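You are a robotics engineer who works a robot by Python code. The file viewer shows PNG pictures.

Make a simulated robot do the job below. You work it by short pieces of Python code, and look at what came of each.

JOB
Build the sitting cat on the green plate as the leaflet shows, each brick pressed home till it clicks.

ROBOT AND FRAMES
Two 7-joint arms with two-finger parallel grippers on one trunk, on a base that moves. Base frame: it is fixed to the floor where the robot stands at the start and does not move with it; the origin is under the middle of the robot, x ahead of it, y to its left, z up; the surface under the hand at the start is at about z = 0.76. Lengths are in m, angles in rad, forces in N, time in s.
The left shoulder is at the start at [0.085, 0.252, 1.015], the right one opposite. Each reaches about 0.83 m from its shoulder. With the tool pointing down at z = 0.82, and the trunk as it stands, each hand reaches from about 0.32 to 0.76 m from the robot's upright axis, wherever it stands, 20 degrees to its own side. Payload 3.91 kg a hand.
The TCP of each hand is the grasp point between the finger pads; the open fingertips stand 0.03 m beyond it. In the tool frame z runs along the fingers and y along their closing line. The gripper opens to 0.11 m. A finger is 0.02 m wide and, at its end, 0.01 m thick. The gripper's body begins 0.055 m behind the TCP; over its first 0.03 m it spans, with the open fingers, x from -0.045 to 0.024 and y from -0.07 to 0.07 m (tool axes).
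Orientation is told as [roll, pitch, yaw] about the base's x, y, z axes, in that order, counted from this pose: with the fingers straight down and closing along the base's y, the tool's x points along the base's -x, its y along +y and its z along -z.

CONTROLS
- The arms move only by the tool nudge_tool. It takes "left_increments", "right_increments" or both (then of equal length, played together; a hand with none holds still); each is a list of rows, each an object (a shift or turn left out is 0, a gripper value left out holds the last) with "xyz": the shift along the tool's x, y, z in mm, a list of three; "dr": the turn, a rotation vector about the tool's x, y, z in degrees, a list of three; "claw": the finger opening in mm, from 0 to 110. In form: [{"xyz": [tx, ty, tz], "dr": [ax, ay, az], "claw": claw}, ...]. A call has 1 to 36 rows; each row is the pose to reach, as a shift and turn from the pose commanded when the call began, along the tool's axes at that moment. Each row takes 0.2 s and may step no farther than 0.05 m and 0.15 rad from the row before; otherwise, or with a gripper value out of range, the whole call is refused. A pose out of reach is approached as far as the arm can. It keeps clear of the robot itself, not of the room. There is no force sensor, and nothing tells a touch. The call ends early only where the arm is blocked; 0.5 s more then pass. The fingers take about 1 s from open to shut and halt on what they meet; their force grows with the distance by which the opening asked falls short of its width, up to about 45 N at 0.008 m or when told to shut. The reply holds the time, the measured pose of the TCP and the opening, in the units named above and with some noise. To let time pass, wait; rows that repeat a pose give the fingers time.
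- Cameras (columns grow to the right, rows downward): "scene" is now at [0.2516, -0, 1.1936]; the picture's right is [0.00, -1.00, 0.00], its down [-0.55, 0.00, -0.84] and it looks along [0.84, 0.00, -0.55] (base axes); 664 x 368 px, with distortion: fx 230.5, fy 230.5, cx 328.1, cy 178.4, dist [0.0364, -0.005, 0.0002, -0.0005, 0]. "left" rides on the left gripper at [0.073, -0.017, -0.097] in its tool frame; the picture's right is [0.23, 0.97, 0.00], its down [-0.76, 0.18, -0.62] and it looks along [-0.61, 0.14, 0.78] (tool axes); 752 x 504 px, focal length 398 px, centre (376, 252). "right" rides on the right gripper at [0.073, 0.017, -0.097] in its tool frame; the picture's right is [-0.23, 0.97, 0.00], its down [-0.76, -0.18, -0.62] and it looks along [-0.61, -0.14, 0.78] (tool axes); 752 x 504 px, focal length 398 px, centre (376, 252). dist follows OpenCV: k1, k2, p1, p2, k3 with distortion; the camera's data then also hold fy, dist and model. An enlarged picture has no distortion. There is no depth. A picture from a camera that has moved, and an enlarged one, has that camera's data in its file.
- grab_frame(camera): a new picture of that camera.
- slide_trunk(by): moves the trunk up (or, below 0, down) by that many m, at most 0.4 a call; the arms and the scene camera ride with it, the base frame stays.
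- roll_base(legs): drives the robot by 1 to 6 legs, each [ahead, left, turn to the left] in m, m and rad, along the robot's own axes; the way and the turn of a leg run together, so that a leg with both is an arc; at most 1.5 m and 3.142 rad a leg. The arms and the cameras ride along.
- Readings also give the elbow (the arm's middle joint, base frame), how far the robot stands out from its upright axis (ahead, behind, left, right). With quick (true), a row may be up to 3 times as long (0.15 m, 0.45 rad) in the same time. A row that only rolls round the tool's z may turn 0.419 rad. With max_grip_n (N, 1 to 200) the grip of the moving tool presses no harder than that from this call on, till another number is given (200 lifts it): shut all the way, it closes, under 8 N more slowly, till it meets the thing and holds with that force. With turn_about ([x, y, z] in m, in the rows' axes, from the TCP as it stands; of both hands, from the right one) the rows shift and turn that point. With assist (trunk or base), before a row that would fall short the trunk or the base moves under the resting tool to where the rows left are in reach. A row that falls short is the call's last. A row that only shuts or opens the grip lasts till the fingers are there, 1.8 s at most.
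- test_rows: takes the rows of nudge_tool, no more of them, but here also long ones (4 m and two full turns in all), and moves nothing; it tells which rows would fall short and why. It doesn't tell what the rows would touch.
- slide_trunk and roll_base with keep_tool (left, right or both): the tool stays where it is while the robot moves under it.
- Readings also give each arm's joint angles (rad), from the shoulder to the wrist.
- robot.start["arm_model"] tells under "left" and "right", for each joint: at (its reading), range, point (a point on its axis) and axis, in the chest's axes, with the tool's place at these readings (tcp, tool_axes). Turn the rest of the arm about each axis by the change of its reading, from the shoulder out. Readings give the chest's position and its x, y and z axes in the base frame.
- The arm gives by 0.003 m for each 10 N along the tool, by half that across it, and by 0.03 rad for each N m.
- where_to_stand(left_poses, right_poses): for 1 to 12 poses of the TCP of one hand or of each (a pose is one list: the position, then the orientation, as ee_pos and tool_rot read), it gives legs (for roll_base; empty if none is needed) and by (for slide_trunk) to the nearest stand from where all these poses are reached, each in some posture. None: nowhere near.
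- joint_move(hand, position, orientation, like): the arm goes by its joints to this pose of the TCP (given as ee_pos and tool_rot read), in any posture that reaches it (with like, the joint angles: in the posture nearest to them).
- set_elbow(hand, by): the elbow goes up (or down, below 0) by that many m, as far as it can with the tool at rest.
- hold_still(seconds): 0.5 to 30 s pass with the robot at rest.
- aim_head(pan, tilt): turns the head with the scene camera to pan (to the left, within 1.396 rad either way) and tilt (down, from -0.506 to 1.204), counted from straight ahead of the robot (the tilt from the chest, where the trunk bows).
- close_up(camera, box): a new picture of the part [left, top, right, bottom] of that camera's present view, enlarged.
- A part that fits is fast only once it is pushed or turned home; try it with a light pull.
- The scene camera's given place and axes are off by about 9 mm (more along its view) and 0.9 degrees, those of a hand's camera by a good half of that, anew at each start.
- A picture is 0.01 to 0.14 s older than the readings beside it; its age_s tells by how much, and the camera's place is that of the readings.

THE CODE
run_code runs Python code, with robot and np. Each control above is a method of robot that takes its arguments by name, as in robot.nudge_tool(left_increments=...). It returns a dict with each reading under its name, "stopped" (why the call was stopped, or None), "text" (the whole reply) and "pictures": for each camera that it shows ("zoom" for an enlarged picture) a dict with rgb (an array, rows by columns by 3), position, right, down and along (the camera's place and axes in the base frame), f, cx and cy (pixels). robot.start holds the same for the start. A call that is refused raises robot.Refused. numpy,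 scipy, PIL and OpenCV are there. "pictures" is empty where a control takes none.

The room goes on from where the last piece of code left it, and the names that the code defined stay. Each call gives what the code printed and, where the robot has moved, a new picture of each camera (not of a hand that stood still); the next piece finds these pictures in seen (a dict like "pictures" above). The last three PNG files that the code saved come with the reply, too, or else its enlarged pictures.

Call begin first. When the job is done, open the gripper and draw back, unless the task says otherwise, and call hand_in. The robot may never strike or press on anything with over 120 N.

Request:
begin()

```text
The code runs in /workdir/runs/start0.
time_s: 0.0
left_ee_pos: [0.3054, 0.2019, 1.092]
left_tool_rot: [0.001, 0.0, 0.001]
left_grip_width: 0.11
left_joint angles: [0.475, 2.398, 0.915, 2.176, 2.599, -1.525, 1.047]
left_elbow: [0.1351, 0.4579, 1.2723]
right_ee_pos: [0.4176, -0.1146, 1.0947]
right_tool_rot: [0.002, -0.001, -0.001]
right_grip_width: 0.11
right_joint angles: [2.566, 0.487, -1.19, 1.784, -1.073, 2.011, -1.662]
right_elbow: [0.3668, -0.3838, 1.14]
trunk travel left (down, up): [-0.275, 0.239]
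robot x, y, heading: [0.0038, 0.0029, 0.009]
stands out: [0.467, 0.319, 0.537, 0.455]
chest position: [0.0681, 0.0001, 1.0268]
chest axes: [[0.82, 0.0, -0.5723], [0.0, 1.0, 0.0], [0.5723, 0.0, 0.82]]
head pan, tilt: [0.0, 0.578]
at 0 s; pictures: scene, right, left
```

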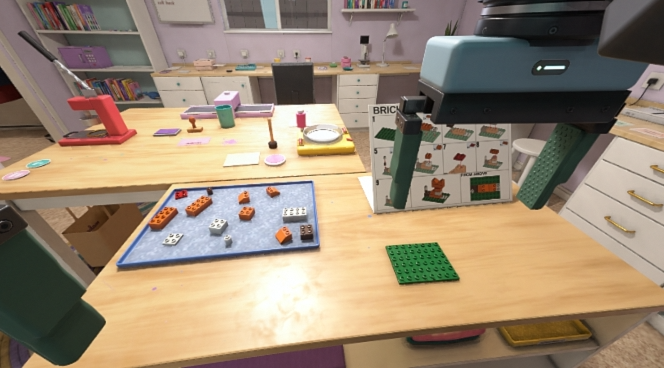

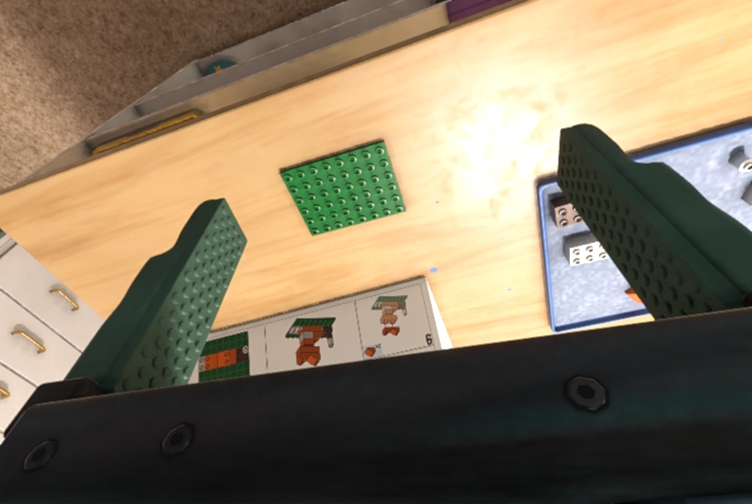

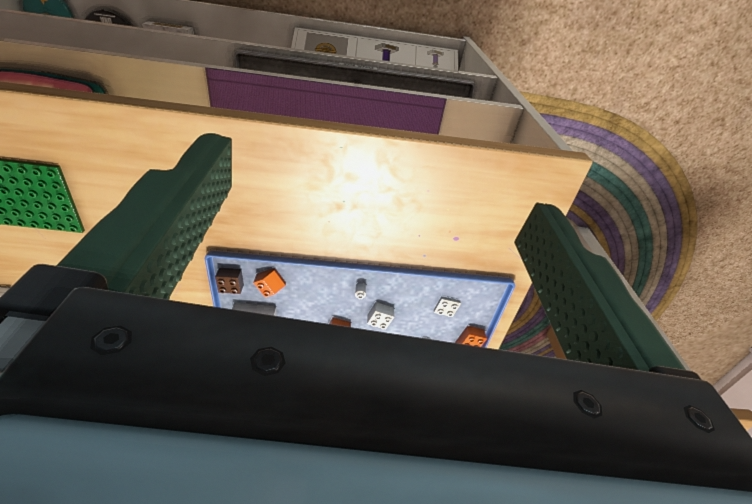

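```python
import numpy as np, cv2
from PIL import Image
print(robot.start.keys())
for k,v in robot.start.items():
    if k not in ('pictures','text'): print(k,v)
for k,p in robot.start['pictures'].items():
    print(k,{a:b for a,b in p.items() if a!='rgb'})
r=robot.close_up(camera='scene',box=[360,95,520,220])
Image.fromarray(r['pictures']['zoom']['rgb']).save('a.png')
r=robot.close_up(camera='scene',box=[110,170,330,280])
Image.fromarray(r['pictures']['zoom']['rgb']).save('b.png')
print({a:b for a,b in r['pictures']['zoom'].items() if a!='rgb'}, r['pictures']['zoom']['rgb'].shape)
```

```text
dict_keys(['stopped', 'text', 'time_s', 'left_ee_pos', 'left_tool_rot', 'left_grip_width', 'left_joint angles', 'left_elbow', 'right_ee_pos', 'right_tool_rot', 'right_grip_width', 'right_joint angles', 'right_elbow', 'trunk travel left (down, up)', 'robot x, y, heading', 'stands out', 'chest position', 'chest axes', 'head pan, tilt', 'pictures', 'arm_model'])
stopped None
time_s 0.0
left_ee_pos [0.3054, 0.2019, 1.092]
left_tool_rot [0.001, 0.0, 0.001]
left_grip_width 0.11
left_joint angles [0.475, 2.398, 0.915, 2.176, 2.599, -1.525, 1.047]
left_elbow [0.1351, 0.4579, 1.2723]
right_ee_pos [0.4176, -0.1146, 1.0947]
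right_tool_rot [0.002, -0.001, -0.001]
right_grip_width 0.11
right_joint angles [2.566, 0.487, -1.19, 1.784, -1.073, 2.011, -1.662]
right_elbow [0.3668, -0.3838, 1.14]
trunk travel left (down, up) [-0.275, 0.239]
robot x, y, heading [0.0038, 0.0029, 0.009]
stands out [0.467, 0.319, 0.537, 0.455]
chest position [0.0681, 0.0001, 1.0268]
chest axes [[0.82, 0.0, -0.5723], [0.0, 1.0, 0.0], [0.5723, 0.0, 0.82]]
head pan, tilt [0.0, 0.578]
arm_model {'left': {'at': [0.47525, 2.39808, 0.91403, 2.17643, 2.59932, -1.52507, 1.0465], 'range': [[-1.15192, 2.96706], [-0.40143, 2.56563], [-2.56563, 2.56563], [0.03491, 2.51327], [-2.86234, 2.86234], [-2.00713, 2.00713], [-3.00197, 3.00197]], 'point': [[0.02, 0.182, 0.0], [0.02, 0.252, 0.0], [-0.0136, 0.3196, 0.0654], [-0.0832, 0.4598, 0.2405], [-0.0435, 0.3815, 0.294], [0.0477, 0.2009, 0.3461], [0.0792, 0.2009, 0.301]], 'axis': [[0.0, -1.0, 0.0], [0.8892, 0.0, 0.4576], [0.3368, -0.6768, -0.6546], [0.8933, 0.4494, -0.005], [-0.4364, 0.8646, -0.249], [-0.7096, -0.5009, -0.4956], [-0.5725, 0.0, 0.8199]], 'slides': [False, False, False, False, False, False, False], 'tcp': [0.1564, 0.2009, 0.1903], 'tool_axes': [[-0.8199, -0.0003, -0.5725], [-0.0002, 1.0, -0.0001], [0.5725, 0.0, -0.8199]]}, 'right': {'at': [2.56546, 0.48677, -1.18997, 1.78338, -1.07285, 2.00992, -1.66208], 'range': [[-1.15192, 2.96706], [-0.40143, 2.56563], [-2.56563, 2.56563], [0.03491, 2.51327], [-2.86234, 2.86234], [-2.00713, 2.00713], [-3.00197, 3.00197]], 'point': [[0.02, -0.182, 0.0], [0.02, -0.252, 0.0], [0.0681, -0.2987, 0.074], [0.178, -0.383, 0.2637], [0.1745, -0.303, 0.3281], [0.1379, -0.1148, 0.4111], [0.1694, -0.1148, 0.366]], 'axis': [[0.0, -1.0, 0.0], [0.8385, 0.0, -0.5448], [0.4816, -0.4677, 0.7412], [-0.8732, -0.3285, 0.3601], [-0.175, 0.9008, 0.3975], [-0.8167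, 0.0927, -0.5696], [0.5722, 0.001, -0.8201]], 'slides': [False, False, False, False, False, False, False], 'tcp': [0.2466, -0.1146, 0.2553], 'tool_axes': [[-0.8201, 0.0017, -0.5722], [0.0008, 1.0, 0.0018], [0.5722, 0.001, -0.8201]]}}
scene {'position': array([ 0.2516, -0.    ,  1.1936]), 'right': array([ 0., -1.,  0.]), 'down': array([-0.5462,  0.    , -0.8376]), 'along': array([ 0.8376,  0.    , -0.5462]), 'f': 230.5, 'cx': 328.1, 'cy': 178.4, 'fy': 230.5, 'dist': array([ 0.0364, -0.005 ,  0.0002, -0.0005,  0.    ]), 'model': 'radial', 'age_s': 0.018}
right {'position': array([ 0.3437, -0.0969,  1.1939]), 'right': array([0.2278, 0.9737, 0.0028]), 'down': array([ 0.7609, -0.1798,  0.6234]), 'along': array([ 0.6075, -0.1399, -0.7819]), 'f': 397.7, 'cx': 376.0, 'cy': 252.0, 'age_s': 0.029}
left {'position': array([0.2327, 0.1832, 1.1899]), 'right': array([-2.286e-01,  9.736e-01, -1.000e-04]), 'down': array([0.7621, 0.179 , 0.6223]), 'along': array([ 0.6059,  0.1422, -0.7828]), 'f': 397.7, 'cx': 376.0, 'cy': 252.0, 'age_s': 0.037}
{'position': array([ 0.2516, -0.    ,  1.1936]), 'right': array([ 0., -1.,  0.]), 'down': array([-0.5462,  0.    , -0.8376]), 'along': array([ 0.8376,  0.    , -0.5462]), 'f': 715.5, 'cx': 657.9, 'cy': 41.5, 'age_s': 0.018} (370, 664, 3)
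at 0 s; pictures: a.png, b.png
```

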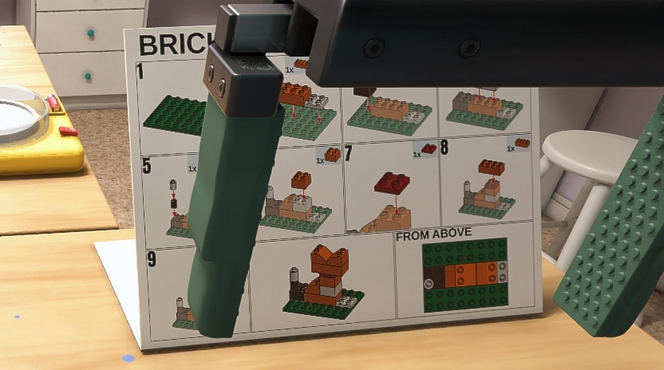

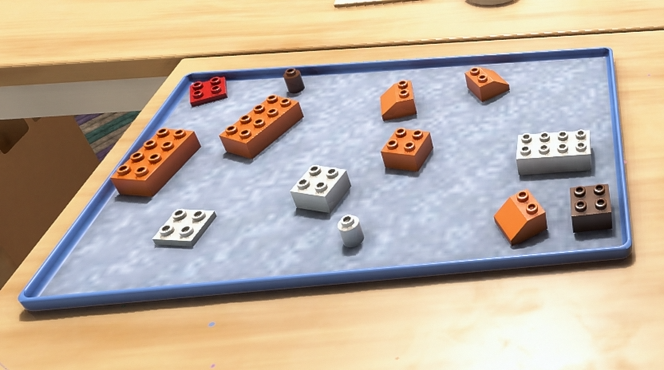

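```python
from scipy.spatial.transform import Rotation as Rot
R0=np.diag([-1.,1,-1])
def rpy2R(r): return Rot.from_euler('xyz',r).as_matrix()@R0
def R2rpy(R): return Rot.from_matrix(R@R0.T).as_euler('xyz')
S={'last':robot.start}
def upd(r):
    S['last']=r
    if r.get('stopped'): print('STOPPED:',r['stopped'])
    return r
def pose(h):
    r=S['last']; return np.array(r[h+'_ee_pos']), rpy2R(r[h+'_tool_rot'])
CMD={h:pose(h) for h in ('left','right')}
def rows_to(h,p,R,step=0.04,astep=0.12,claw=None,n=None):
    p0,R0_=CMD[h]
    d=R0_.T@(np.array(p)-p0); rv=Rot.from_matrix(R0_.T@R).as_rotvec()
    if n is None: n=max(1,int(np.ceil(max(np.linalg.norm(d)/step,np.linalg.norm(rv)/astep))))
    rows=[]
    for i in range(1,n+1):
        row={'xyz':[float(x) for x in d*i/n*1000],'dr':[float(x) for x in np.degrees(rv*i/n)]}
        if claw is not None: row['claw']=claw
        rows.append(row)
    return rows
def move(h,p,R=None,step=0.04,astep=0.12,claw=None,n=None,**kw):
    if R is None: R=CMD[h][1]
    rows=rows_to(h,p,R,step,astep,claw,n)
    r=upd(robot.nudge_tool(**{h+'_increments':rows},**kw))
    CMD[h]=(np.array(p,float),R)
    pm,Rm=pose(h)
    print(h,'at',pm,'rpy',r[h+'_tool_rot'],'err mm',np.round((pm-p)*1000,1),'grip',r[h+'_grip_width'])
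    return r
r=move('right',[0.36,-0.36,1.06],rpy2R([0,0,0]))
print(r['text'])
r=robot.close_up(camera='scene',box=[360,95,520,220])
Image.fromarray(r['pictures']['zoom']['rgb']).save('a.png')
```

```text
right at [ 0.3603 -0.3588  1.0579] rpy [0.002, -0.001, 0.001] err mm [ 0.3  1.2 -2.1] grip 0.11
time_s: 2.0
left_ee_pos: [0.3056, 0.2022, 1.0918]
left_tool_rot: [0.001, 0.0, 0.001]
left_grip_width: 0.11
left_joint angles: [0.473, 2.398, 0.913, 2.178, 2.597, -1.522, 1.047]
left_elbow: [0.1391, 0.4588, 1.2725]
right_ee_pos: [0.3603, -0.3588, 1.0579]
right_tool_rot: [0.002, -0.001, 0.001]
right_grip_width: 0.11
right_joint angles: [2.913, 1.274, -1.613, 2.082, -1.021, 2.019, -2.208]
right_elbow: [0.1769, -0.5619, 1.1021]
right joints allow a turn about the tool's z of: [0.0, 0.0]
trunk travel left (down, up): [-0.275, 0.239]
robot x, y, heading: [0.0039, 0.003, 0.009]
stands out: [0.413, 0.319, 0.537, 0.63]
chest position: [0.0683, -0.0008, 1.0281]
chest axes: [[0.8205, -0.0001, -0.5716], [0.0, 1.0, -0.0002], [0.5716, 0.0002, 0.8205]]
head pan, tilt: [0.0, 0.578]
at 2 s; pictures: scene, right, a.png
```

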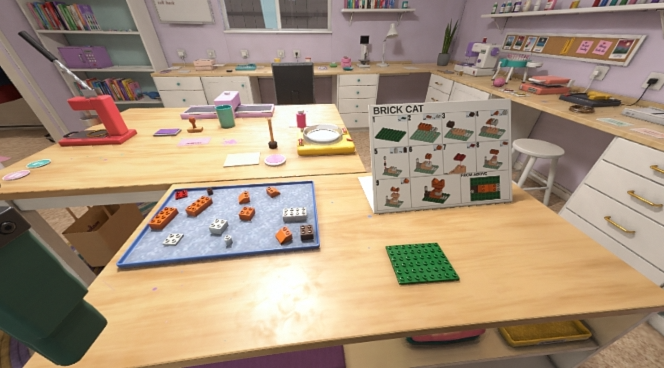

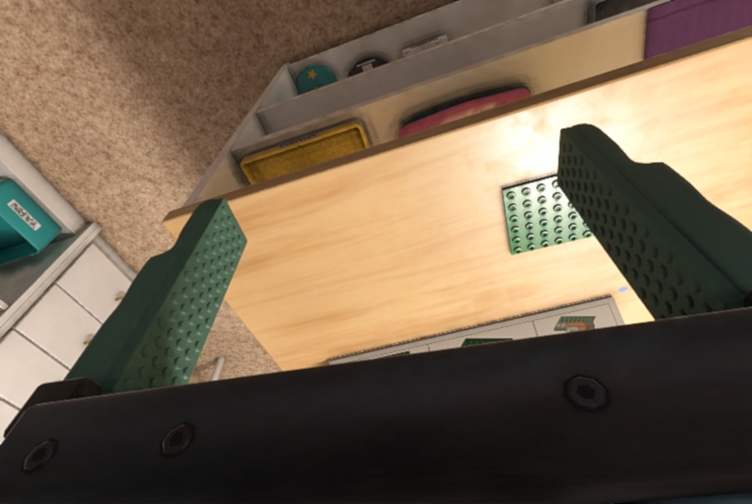

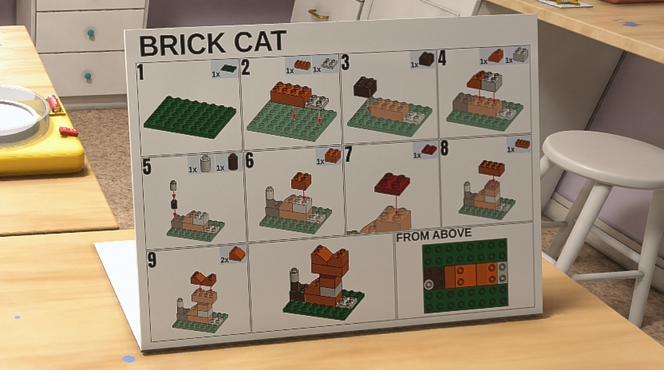

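```python
def zoom(cam,box,name=None,up=1):
    r=robot.close_up(camera=cam,box=[int(b) for b in box]); p=r['pictures']['zoom']
    if name:
        im=Image.fromarray(p['rgb'])
        if up!=1: im=im.resize((int(im.width*up),int(im.height*up)),Image.LANCZOS)
        im.save(name)
    return p
zoom('scene',[370,108,446,150],'a.png',2)
zoom('scene',[440,106,516,148],'b.png',2)
zoom('scene',[372,140,448,182],'c.png',2)
```

```text
at 2 s; pictures: a.png, b.png, c.png
```

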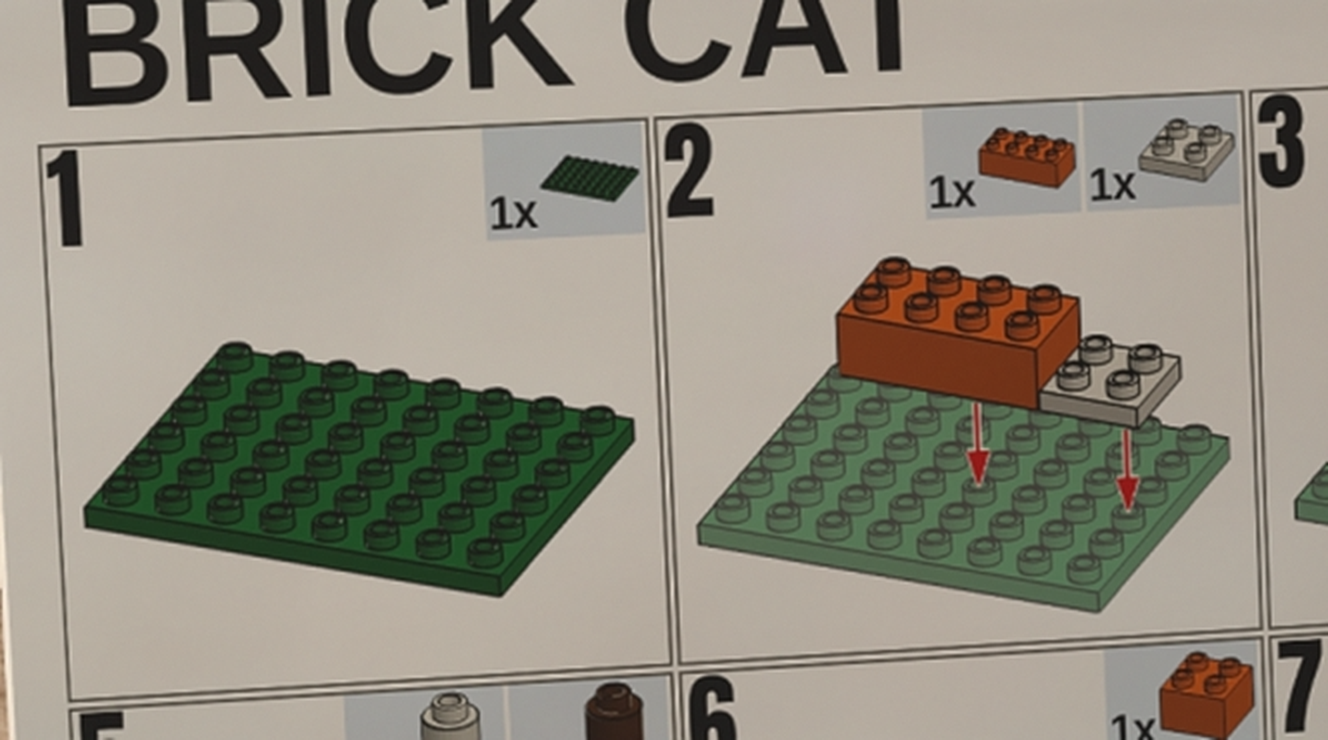

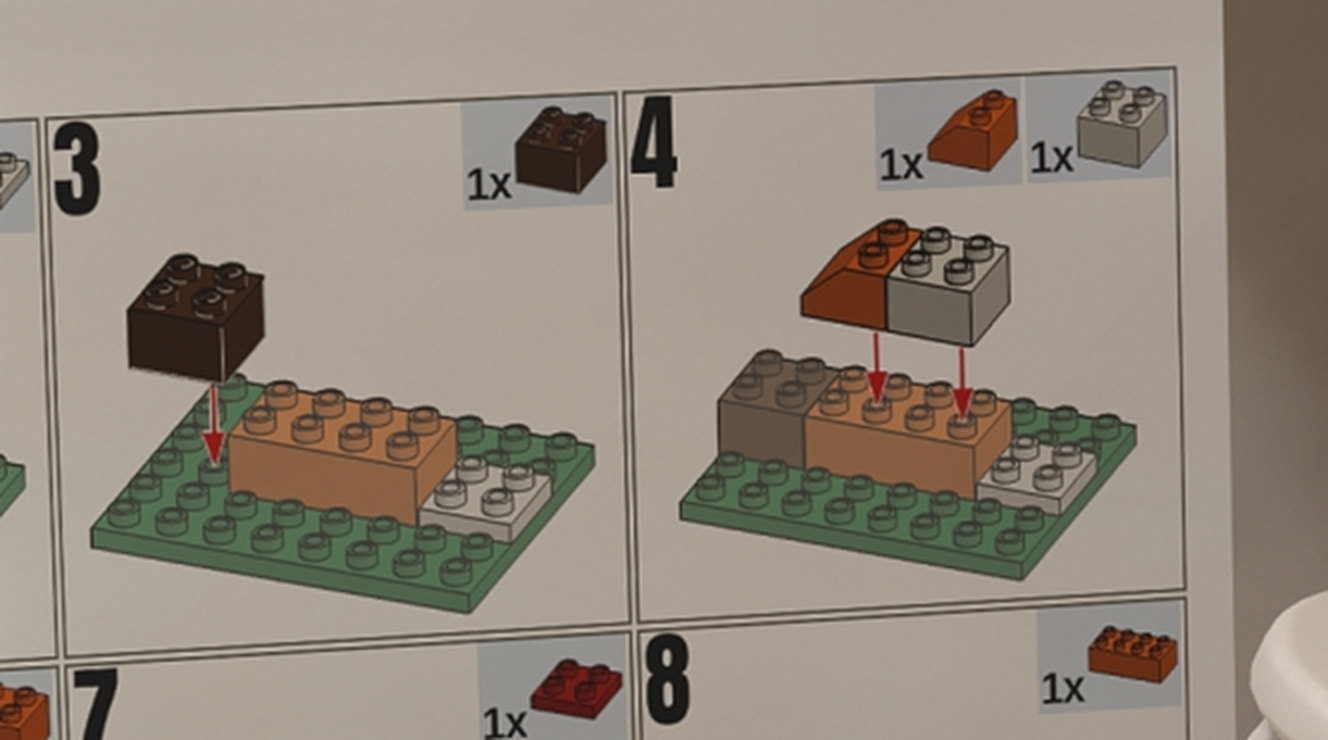

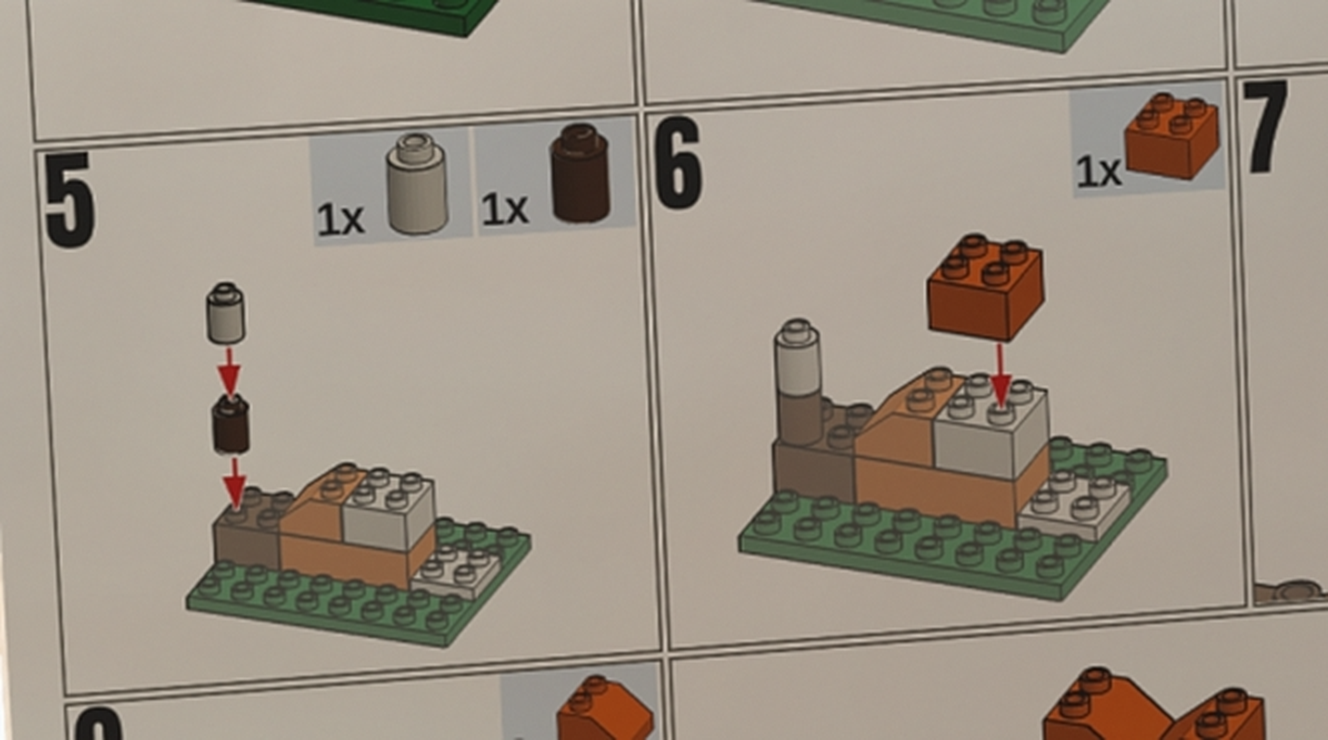

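```python
zoom('scene',[440,138,516,180],'a.png',2)
zoom('scene',[376,172,452,214],'b.png',2)
zoom('scene',[440,168,516,210],'c.png',2)
```

```text
at 2 s; pictures: a.png, b.png, c.png
```

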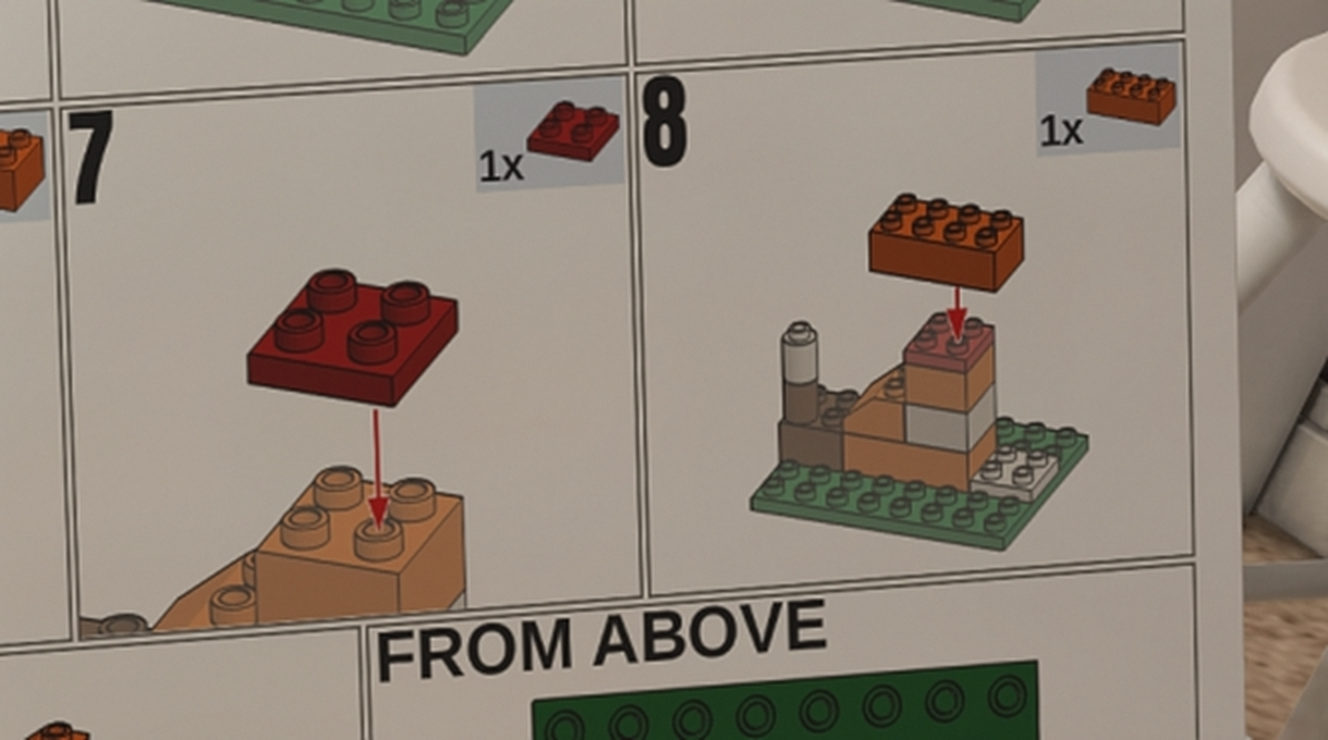

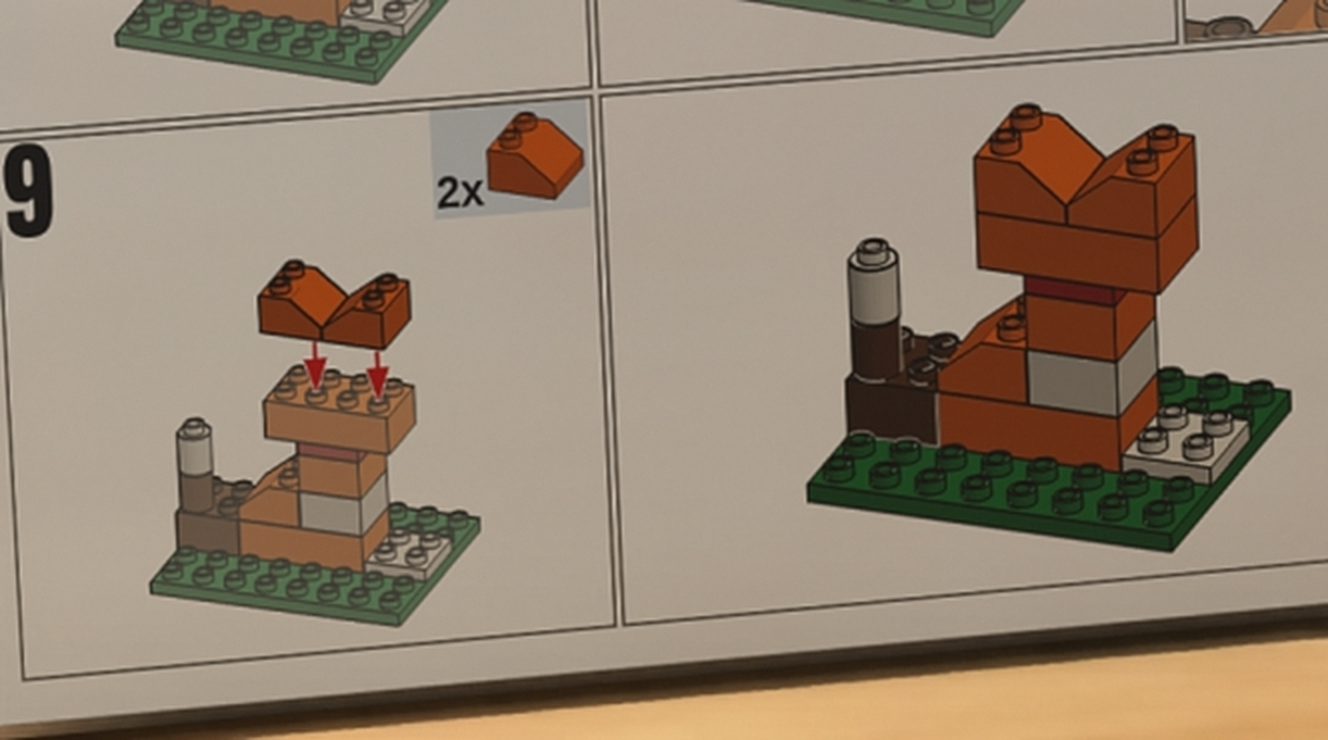

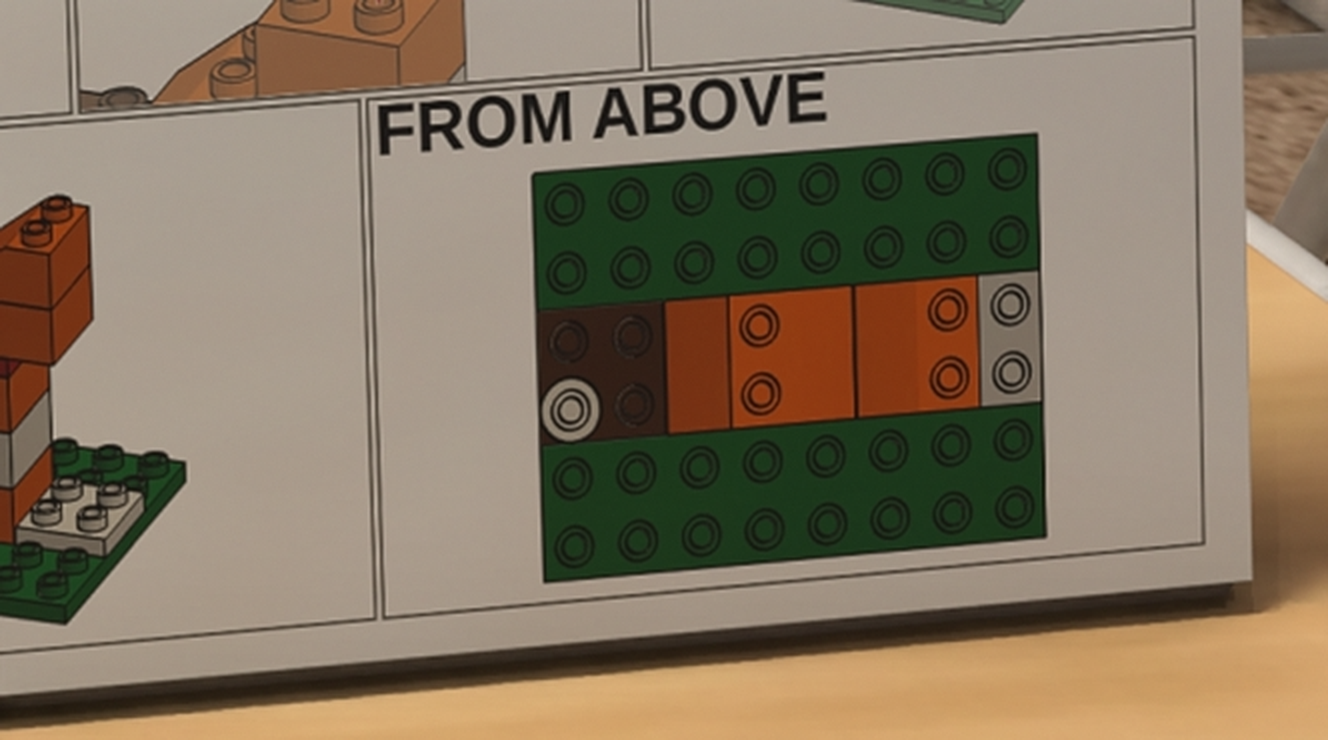

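```python
def ray(p,u,v):
    if 'dist' in p and p.get('dist') is not None:
        K=np.array([[p['f'],0,p['cx']],[0,p.get('fy',p['f']),p['cy']],[0,0,1]])
        x,y=cv2.undistortPoints(np.array([[[u,v]]],float),K,np.array(p['dist']))[0,0]
    else: x,y=(u-p['cx'])/p['f'],(v-p['cy'])/p['f']
    d=p['right']*x+p['down']*y+p['along']; return np.array(p['position']),d/np.linalg.norm(d)
def onz(p,u,v,z):
    o,d=ray(p,u,v); return o+d*(z-o[2])/d[2]
sc=robot.grab_frame(camera='scene')['pictures']['scene']
for n,uv in dict(p1=(386,246),p2=(438,243),p3=(459,279),p4=(399,284),t1=(118,265),t2=(320,247),t3=(312,181),t4=(173,184),l1=(374,213),l2=(512,205),l3=(360,178),e1=(83,292),e2=(664,300),e3=(100,362),
   red=(181,194),brr=(210,191),o24a=(164,218),o24b=(199,206),s1=(243,198),s2=(272,191),o22=(247,214),w24=(294,214),w22=(218,227),wpl=(173,239),wr=(228,241),s3=(284,235),br22=(306,233)).items():
    print(n,np.round(onz(sc,*uv,0.765),3))
zoom('scene',[370,230,480,292],'a.png',2)
zoom('scene',[140,180,250,252],'b.png',2)
zoom('scene',[215,180,325,252],'c.png',2)
```

```text
p1 [ 0.62  -0.136  0.765]
p2 [ 0.63  -0.26   0.765]
p3 [ 0.538 -0.265  0.765]
p4 [ 0.525 -0.141  0.765]
t1 [0.573 0.446 0.765]
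t2 [0.617 0.019 0.765]
t3 [0.894 0.054 0.765]
t4 [0.877 0.503 0.765]
l1 [ 0.735 -0.127  0.765]
l2 [ 0.772 -0.524  0.765]
l3 [ 0.913 -0.109  0.765]
e1 [0.515 0.466 0.765]
e2 [ 0.503 -0.616  0.765]
e3 [0.404 0.344 0.765]
red [0.823 0.449 0.765]
brr [0.838 0.369 0.765]
o24a [0.717 0.437 0.765]
o24b [0.766 0.369 0.765]
s1 [0.802 0.256 0.765]
s2 [0.838 0.176 0.765]
o22 [0.731 0.223 0.765]
w24 [0.731 0.094 0.765]
w22 [0.682 0.282 0.765]
wpl [0.644 0.372 0.765]
wr [0.636 0.24  0.765]
s3 [0.654 0.109 0.765]
br22 [0.66  0.055 0.765]
at 2 s; pictures: a.png, b.png, c.png
```

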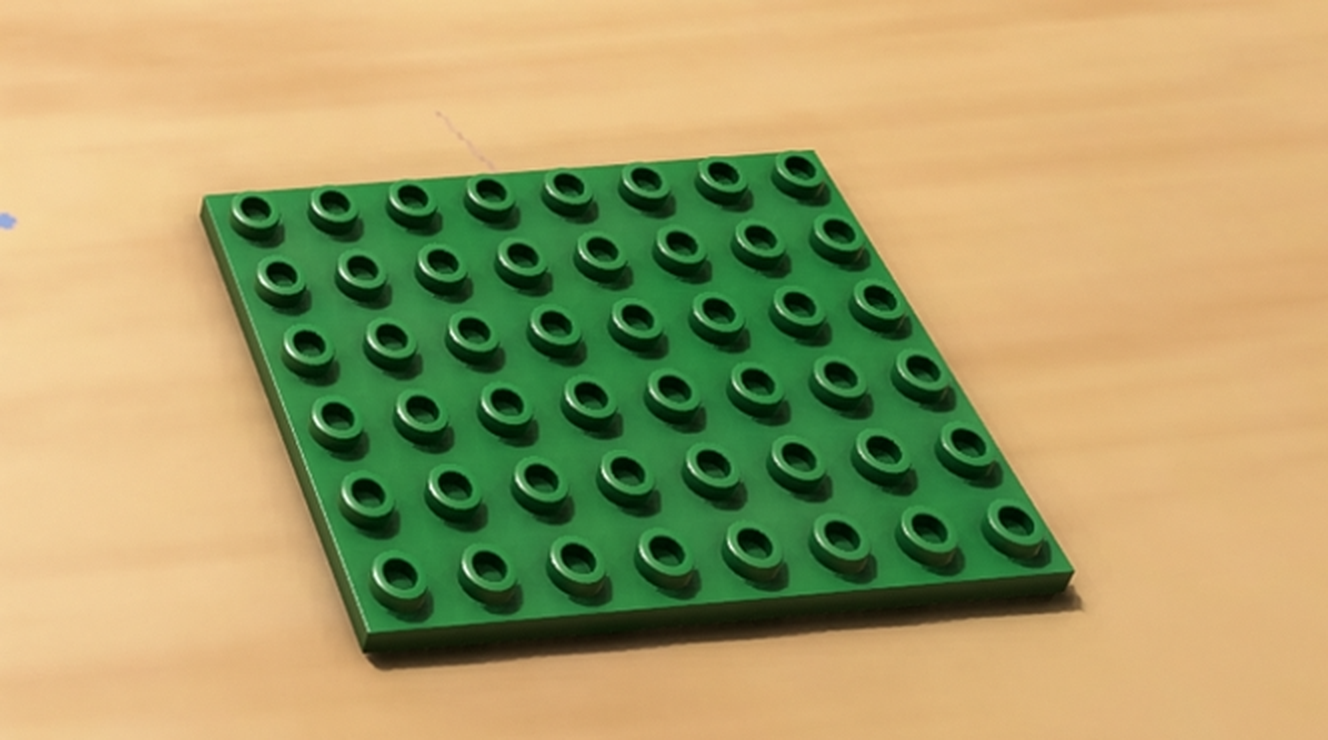

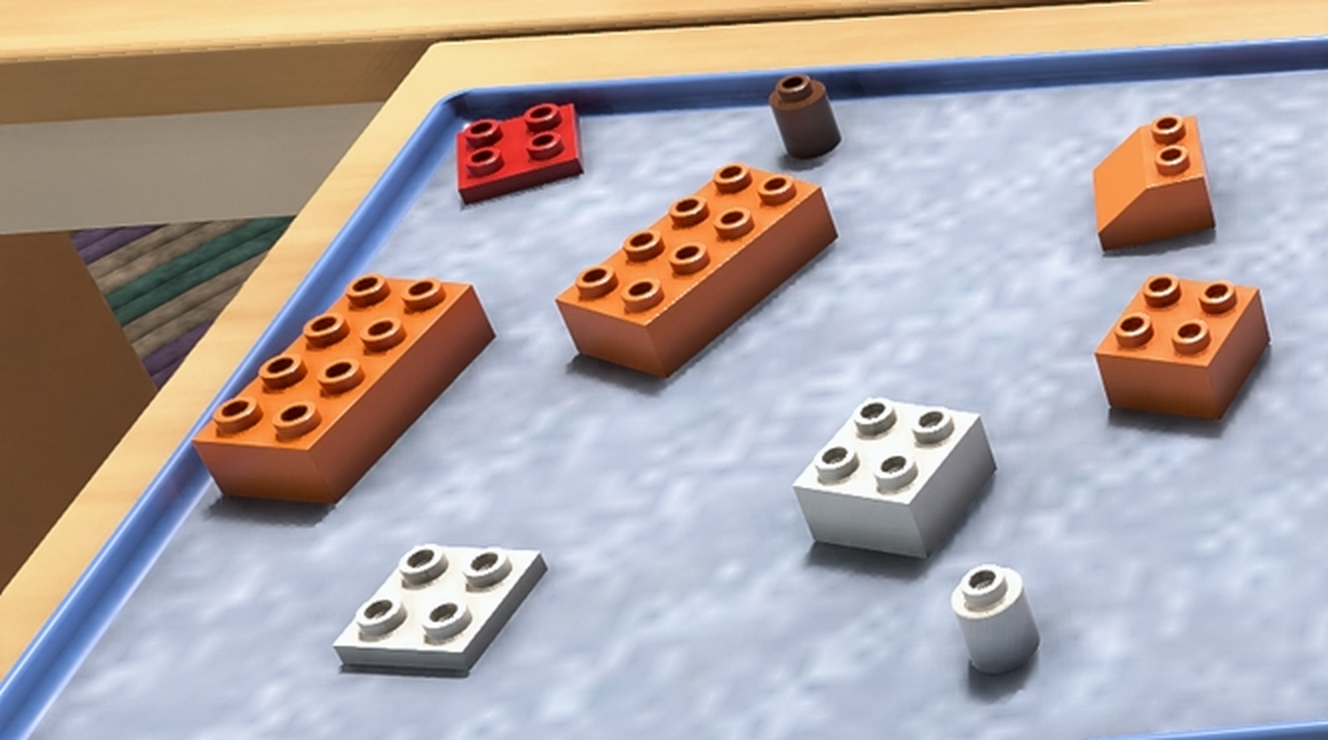

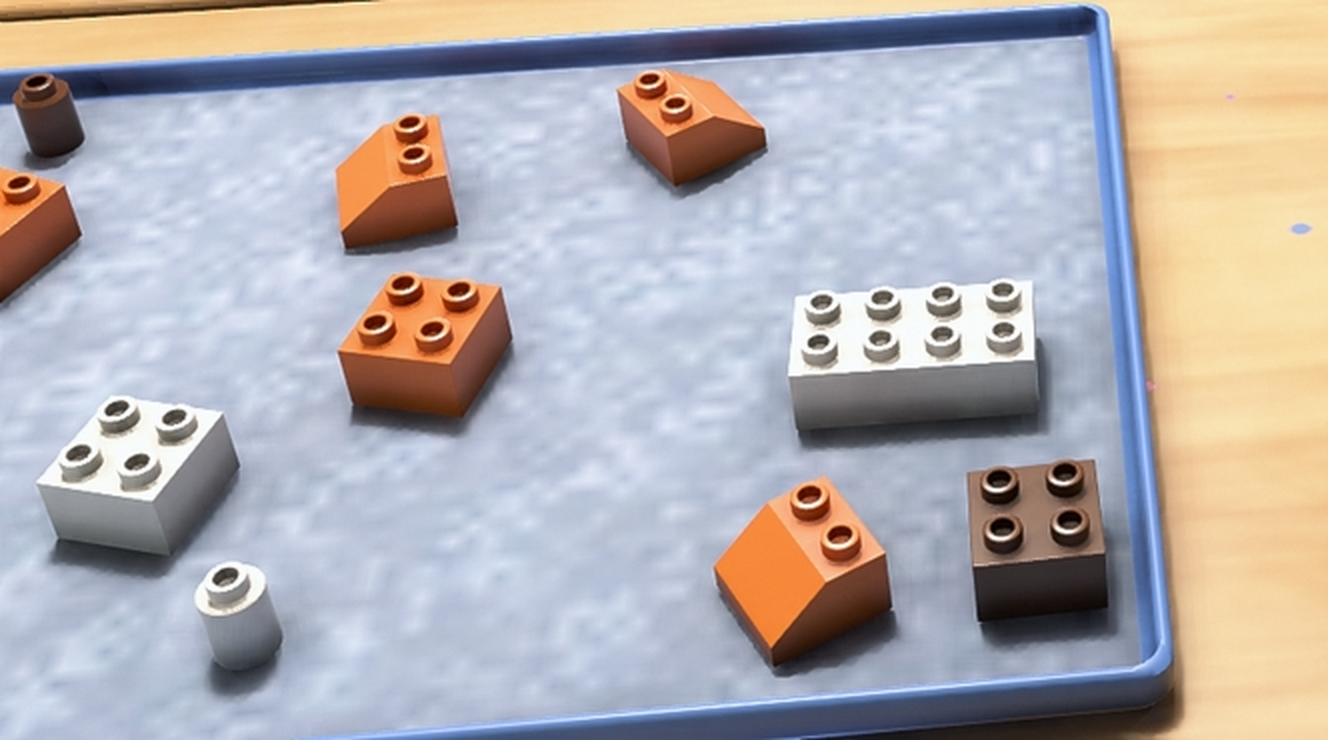

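```python
import time
for yaw in (-1.48,1.66):
    P=[[0.575,-0.15,0.80,0,0,yaw],[0.585,-0.25,0.80,0,0,yaw],[0.58,-0.22,0.95,0,0,yaw]]
    r=robot.where_to_stand(left_poses=P); print('plate L',yaw,r['text'])
    r=robot.where_to_stand(right_poses=P); print('plate R',yaw,r['text'])
    Q=[[0.82,0.45,0.79,0,0,0],[0.835,0.37,0.79,0,0,0],[0.83,0.176,0.79,0,0,yaw],[0.65,0.055,0.79,0,0,yaw],[0.8,0.25,0.79,0,0,yaw]]
    r=robot.where_to_stand(left_poses=P+Q); print('all L',yaw,r['text'])
```

```text
plate L -1.48 legs: [[0.15, -0.15, 0.0]]
by: 0.0
plate R -1.48 legs: []
by: 0.0
all L -1.48 legs: [[0.075, 0.15, 0.0], [0.0, 0.0, -1.047]]
by: 0.0
plate L 1.66 legs: [[0.15, -0.15, 0.0]]
by: 0.0
plate R 1.66 legs: []
by: 0.0
all L 1.66 legs: [[0.075, 0.15, 0.0], [0.0, 0.0, -1.047]]
by: 0.0
at 2 s; pictures: scene
```

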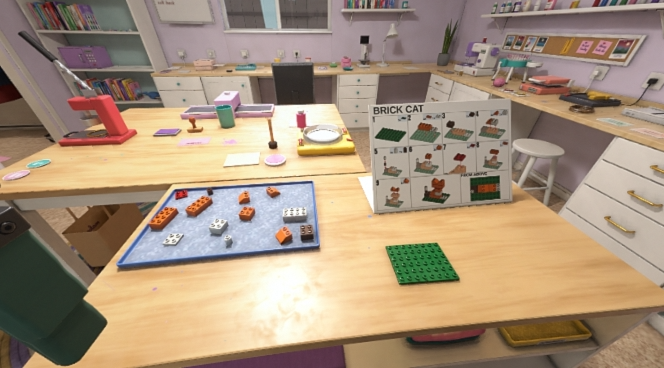

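```python
AM=robot.start['arm_model']
def fk_chest(h,q):
    m=AM[h]; R=np.eye(3); t=np.zeros(3); pts=[]
    for i in range(7):
        a=np.array(m['axis'][i]); a=a/np.linalg.norm(a); p=np.array(m['point'][i])
        pts.append(R@p+t)
        Ri=Rot.from_rotvec(a*(q[i]-m['at'][i])).as_matrix(); ti=p-Ri@p
        t=R@ti+t; R=R@Ri
    return R@np.array(m['tcp'])+t, R@np.array(m['tool_axes']).T, pts
def chest(r=None):
    r=r or S['last']; return np.array(r['chest position']), np.array(r['chest axes']).T
def fk(h,q,ch=None):
    c,C=ch or chest(); p,R,pts=fk_chest(h,q); return C@p+c, C@R, [C@x+c for x in pts]
for h in ('left','right'):
    p,R,pts=fk(h,S['last'][h+'_joint angles']); print(p,R2rpy(R),np.round(pts,3))
r=upd(robot.aim_head(pan=0,tilt=1.2))
print(r['text'])
```

```text
[0.30600671 0.20007295 1.093736  ] [-0.0005245  -0.00097131  0.00061878] [[0.085 0.181 1.017]
 [0.085 0.251 1.017]
 [0.095 0.319 1.089]
 [0.138 0.459 1.273]
 [0.201 0.381 1.294]
 [0.306 0.2   1.284]
 [0.306 0.2   1.229]]
[ 0.36052003 -0.36044956  1.05785443] [ 0.00240666  0.00093615 -0.00101933] [[ 0.085 -0.183  1.017]
 [ 0.085 -0.253  1.017]
 [ 0.106 -0.348  1.036]
 [ 0.179 -0.562  1.1  ]
 [ 0.249 -0.512  1.157]
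 [ 0.361 -0.361  1.248]
 [ 0.361 -0.361  1.193]]
time_s: 3.4
left_ee_pos: [0.3054, 0.2019, 1.092]
left_tool_rot: [0.001, 0.0, 0.001]
left_grip_width: 0.11
left_joint angles: [0.473, 2.398, 0.913, 2.178, 2.597, -1.522, 1.047]
left_elbow: [0.1391, 0.4588, 1.2725]
right_ee_pos: [0.3602, -0.3588, 1.058]
right_tool_rot: [0.002, -0.001, -0.001]
right_grip_width: 0.11
right_joint angles: [2.913, 1.272, -1.613, 2.082, -1.021, 2.019, -2.206]
right_elbow: [0.1769, -0.5619, 1.1021]
trunk travel left (down, up): [-0.275, 0.239]
robot x, y, heading: [0.0038, 0.0029, 0.009]
stands out: [0.413, 0.319, 0.537, 0.63]
chest position: [0.0681, -0.0011, 1.0281]
chest axes: [[0.8206, 0.0, -0.5715], [0.0, 1.0, 0.0], [0.5715, 0.0, 0.8206]]
head pan, tilt: [0.0, 1.082]
cut short: leg 1
at 3 s; pictures: scene
```

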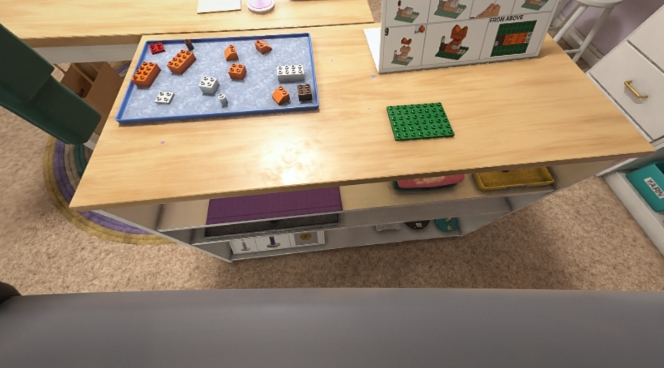

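```python
sc=seen['scene']
for uv,z in (((70,207),0.76),((652,154),0.76),((233,263),0.0),((460,236),0.0),((332,290),0.0)):
    print(uv,np.round(onz(sc,*uv,z),3))
r=upd(robot.aim_head(pan=0,tilt=0.75))
for by in (-0.08,0.08,0.1,0.1):
    r=upd(robot.slide_trunk(by=by))
    print(by,r['chest position'],r['chest axes'],r['stands out'],r['left_ee_pos'],r['right_ee_pos'],r['trunk travel left (down, up)'])
CMD={h:pose(h) for h in ('left','right')}
```

```text
(70, 207) [0.373 0.449 0.76 ]
(652, 154) [ 0.483 -0.627  0.76 ]
(233, 263) [0.384 0.446 0.   ]
(460, 236) [ 0.511 -0.651  0.   ]
(332, 290) [ 0.268 -0.018  0.   ]
-0.08 [0.0879, 0.0002, 0.9493] [[0.7748, 0.0, -0.6322], [0.0, 1.0, 0.0], [0.6322, 0.0, 0.7748]] [0.448, 0.324, 0.532, 0.63] [0.3049, 0.201, 1.0142] [0.38, -0.3599, 0.9568] [-0.195, 0.319]
0.08 [0.069, 0.0002, 1.0245] [[0.8184, 0.0, -0.5746], [0.0, 1.0, 0.0], [0.5746, 0.0, 0.8184]] [0.449, 0.319, 0.521, 0.625] [0.3059, 0.2014, 1.0927] [0.3803, -0.3595, 1.0364] [-0.275, 0.239]
0.1 [0.0511, 0.0003, 1.1198] [[0.8748, 0.0, -0.4844], [0.0, 1.0, 0.0], [0.4844, 0.0, 0.8748]] [0.45, 0.299, 0.515, 0.62] [0.3068, 0.2003, 1.1918] [0.3798, -0.3606, 1.1361] [-0.375, 0.139]
0.1 [0.0152, 0.0006, 1.2263] [[0.9597, 0.0, -0.2811], [0.0, 1.0, 0.0001], [0.2811, -0.0001, 0.9597]] [0.451, 0.28, 0.502, 0.61] [0.306, 0.2003, 1.2926] [0.382, -0.3593, 1.2355] [-0.475, 0.039]
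at 11 s; pictures: scene, right, left
```

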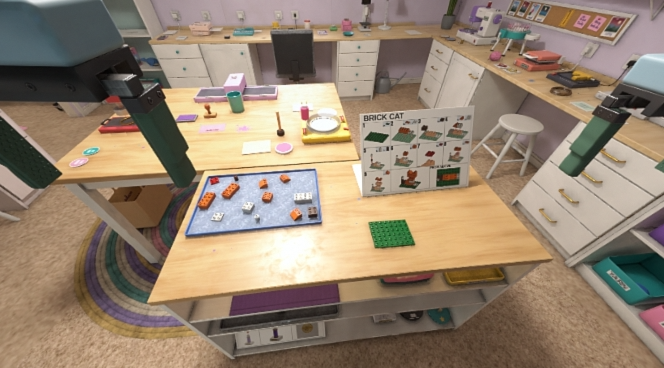

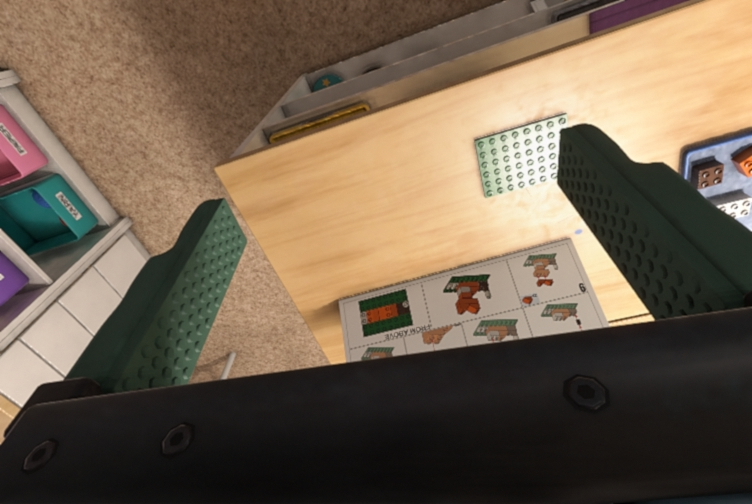

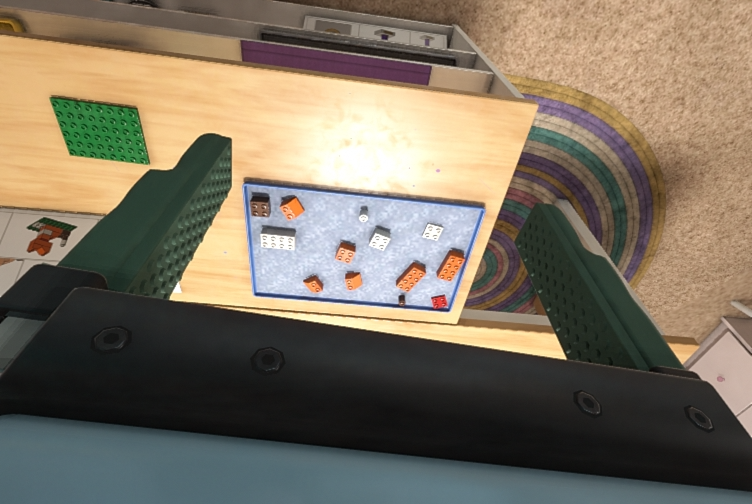

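```python
rows=rows_to('left',[0.33,0.25,1.25],rpy2R([0,0,-1.7]))
print(robot.test_rows(left_increments=rows)['text'])
r=move('left',[0.33,0.25,1.25],rpy2R([0,0,-1.7]))
print(r['text'])
```

```text
every row is in reach
left at [0.3291 0.2514 1.2505] rpy [0.001, 0.0, -1.695] err mm [-0.9  1.4  0.5] grip 0.11
time_s: 14.6
left_ee_pos: [0.3291, 0.2514, 1.2505]
left_tool_rot: [0.001, 0.0, -1.695]
left_grip_width: 0.11
left_joint angles: [-0.288, 2.194, 1.14, 2.114, 2.244, -1.655, -0.628]
left_elbow: [0.1632, 0.5084, 1.3952]
right_ee_pos: [0.3797, -0.3598, 1.2373]
right_tool_rot: [0.002, 0.073, -0.003]
right_grip_width: 0.11
right_joint angles: [2.353, 1.143, -1.543, 1.873, -1.154, 2.007, -2.313]
right_elbow: [0.1808, -0.5421, 1.3014]
left joints allow a turn about the tool's z of: [2.443, -4.014]
trunk travel left (down, up): [-0.475, 0.039]
robot x, y, heading: [0.0038, 0.0029, 0.009]
stands out: [0.449, 0.28, 0.58, 0.61]
chest position: [0.0147, 0.0009, 1.2264]
chest axes: [[0.9599, 0.0, -0.2805], [0.0, 1.0, -0.0002], [0.2805, 0.0002, 0.9599]]
head pan, tilt: [0.0, 0.75]
at 15 s; pictures: scene, left
```

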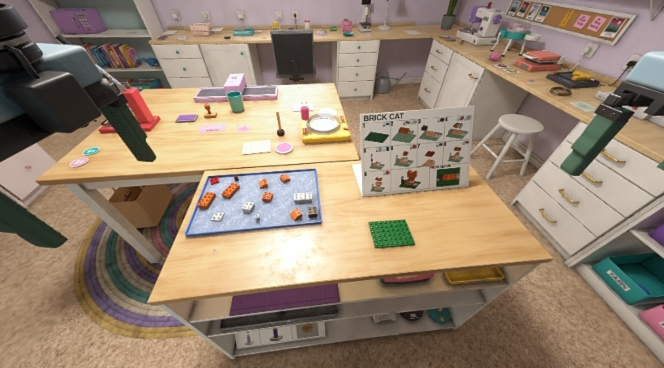

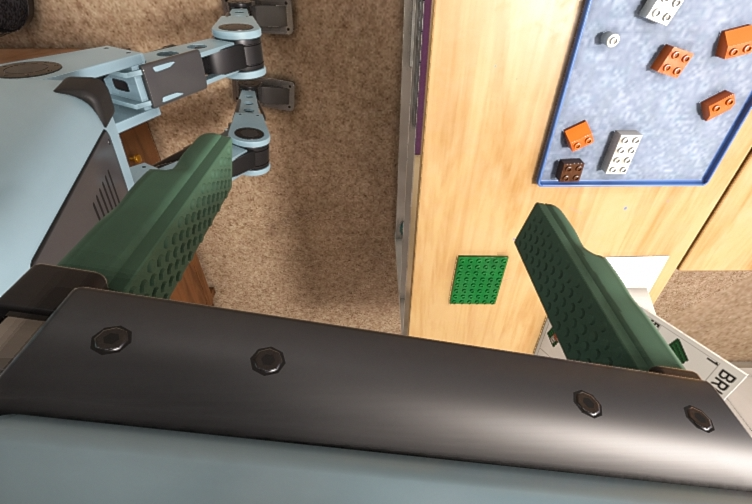

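```python
p=seen['left']
print(onz(p,293,95,0.02),onz(p,293,20,0.02),onz(p,398,200,0.0),onz(p,420,150,0.76))
r=upd(robot.slide_trunk(by=-0.2))
CMD={h:pose(h) for h in ('left','right')}
print(r['text'])
A=robot.grab_frame(camera='left')['pictures']['left']
Image.fromarray(A['rgb']).save('a.png')
r=move('left',[0.36,0.30,1.0],rpy2R([0,0,-1.9]))
```

```text
[ 0.1005288  -0.10549643  0.02      ] [0.10592254 0.10842221 0.02      ] [ 0.49621654 -0.47315433  0.        ] [0.42003031 0.07158405 0.76      ]
time_s: 17.6
left_ee_pos: [0.3297, 0.2507, 1.0513]
left_tool_rot: [0.005, 0.002, -1.699]
left_grip_width: 0.11
left_joint angles: [0.347, 2.201, 0.909, 2.244, 2.384, -1.571, -0.648]
left_elbow: [0.1578, 0.5071, 1.2147]
right_ee_pos: [0.3791, -0.3596, 1.0374]
right_tool_rot: [0.002, 0.079, -0.002]
right_grip_width: 0.11
right_joint angles: [2.822, 1.237, -1.623, 2.025, -1.047, 2.012, -2.238]
right_elbow: [0.1971, -0.5572, 1.0955]
trunk travel left (down, up): [-0.275, 0.239]
robot x, y, heading: [0.0038, 0.0029, 0.009]
stands out: [0.449, 0.319, 0.582, 0.625]
chest position: [0.07, -0.0012, 1.0269]
chest axes: [[0.8204, 0.0, -0.5718], [0.0, 1.0, 0.0], [0.5718, 0.0, 0.8204]]
head pan, tilt: [0.0, 0.75]
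left at [0.3602 0.3007 0.9987] rpy [-0.006, 0.0, -1.897] err mm [ 0.2  0.7 -1.3] grip 0.11
at 19 s; pictures: scene, right, left, a.png
```

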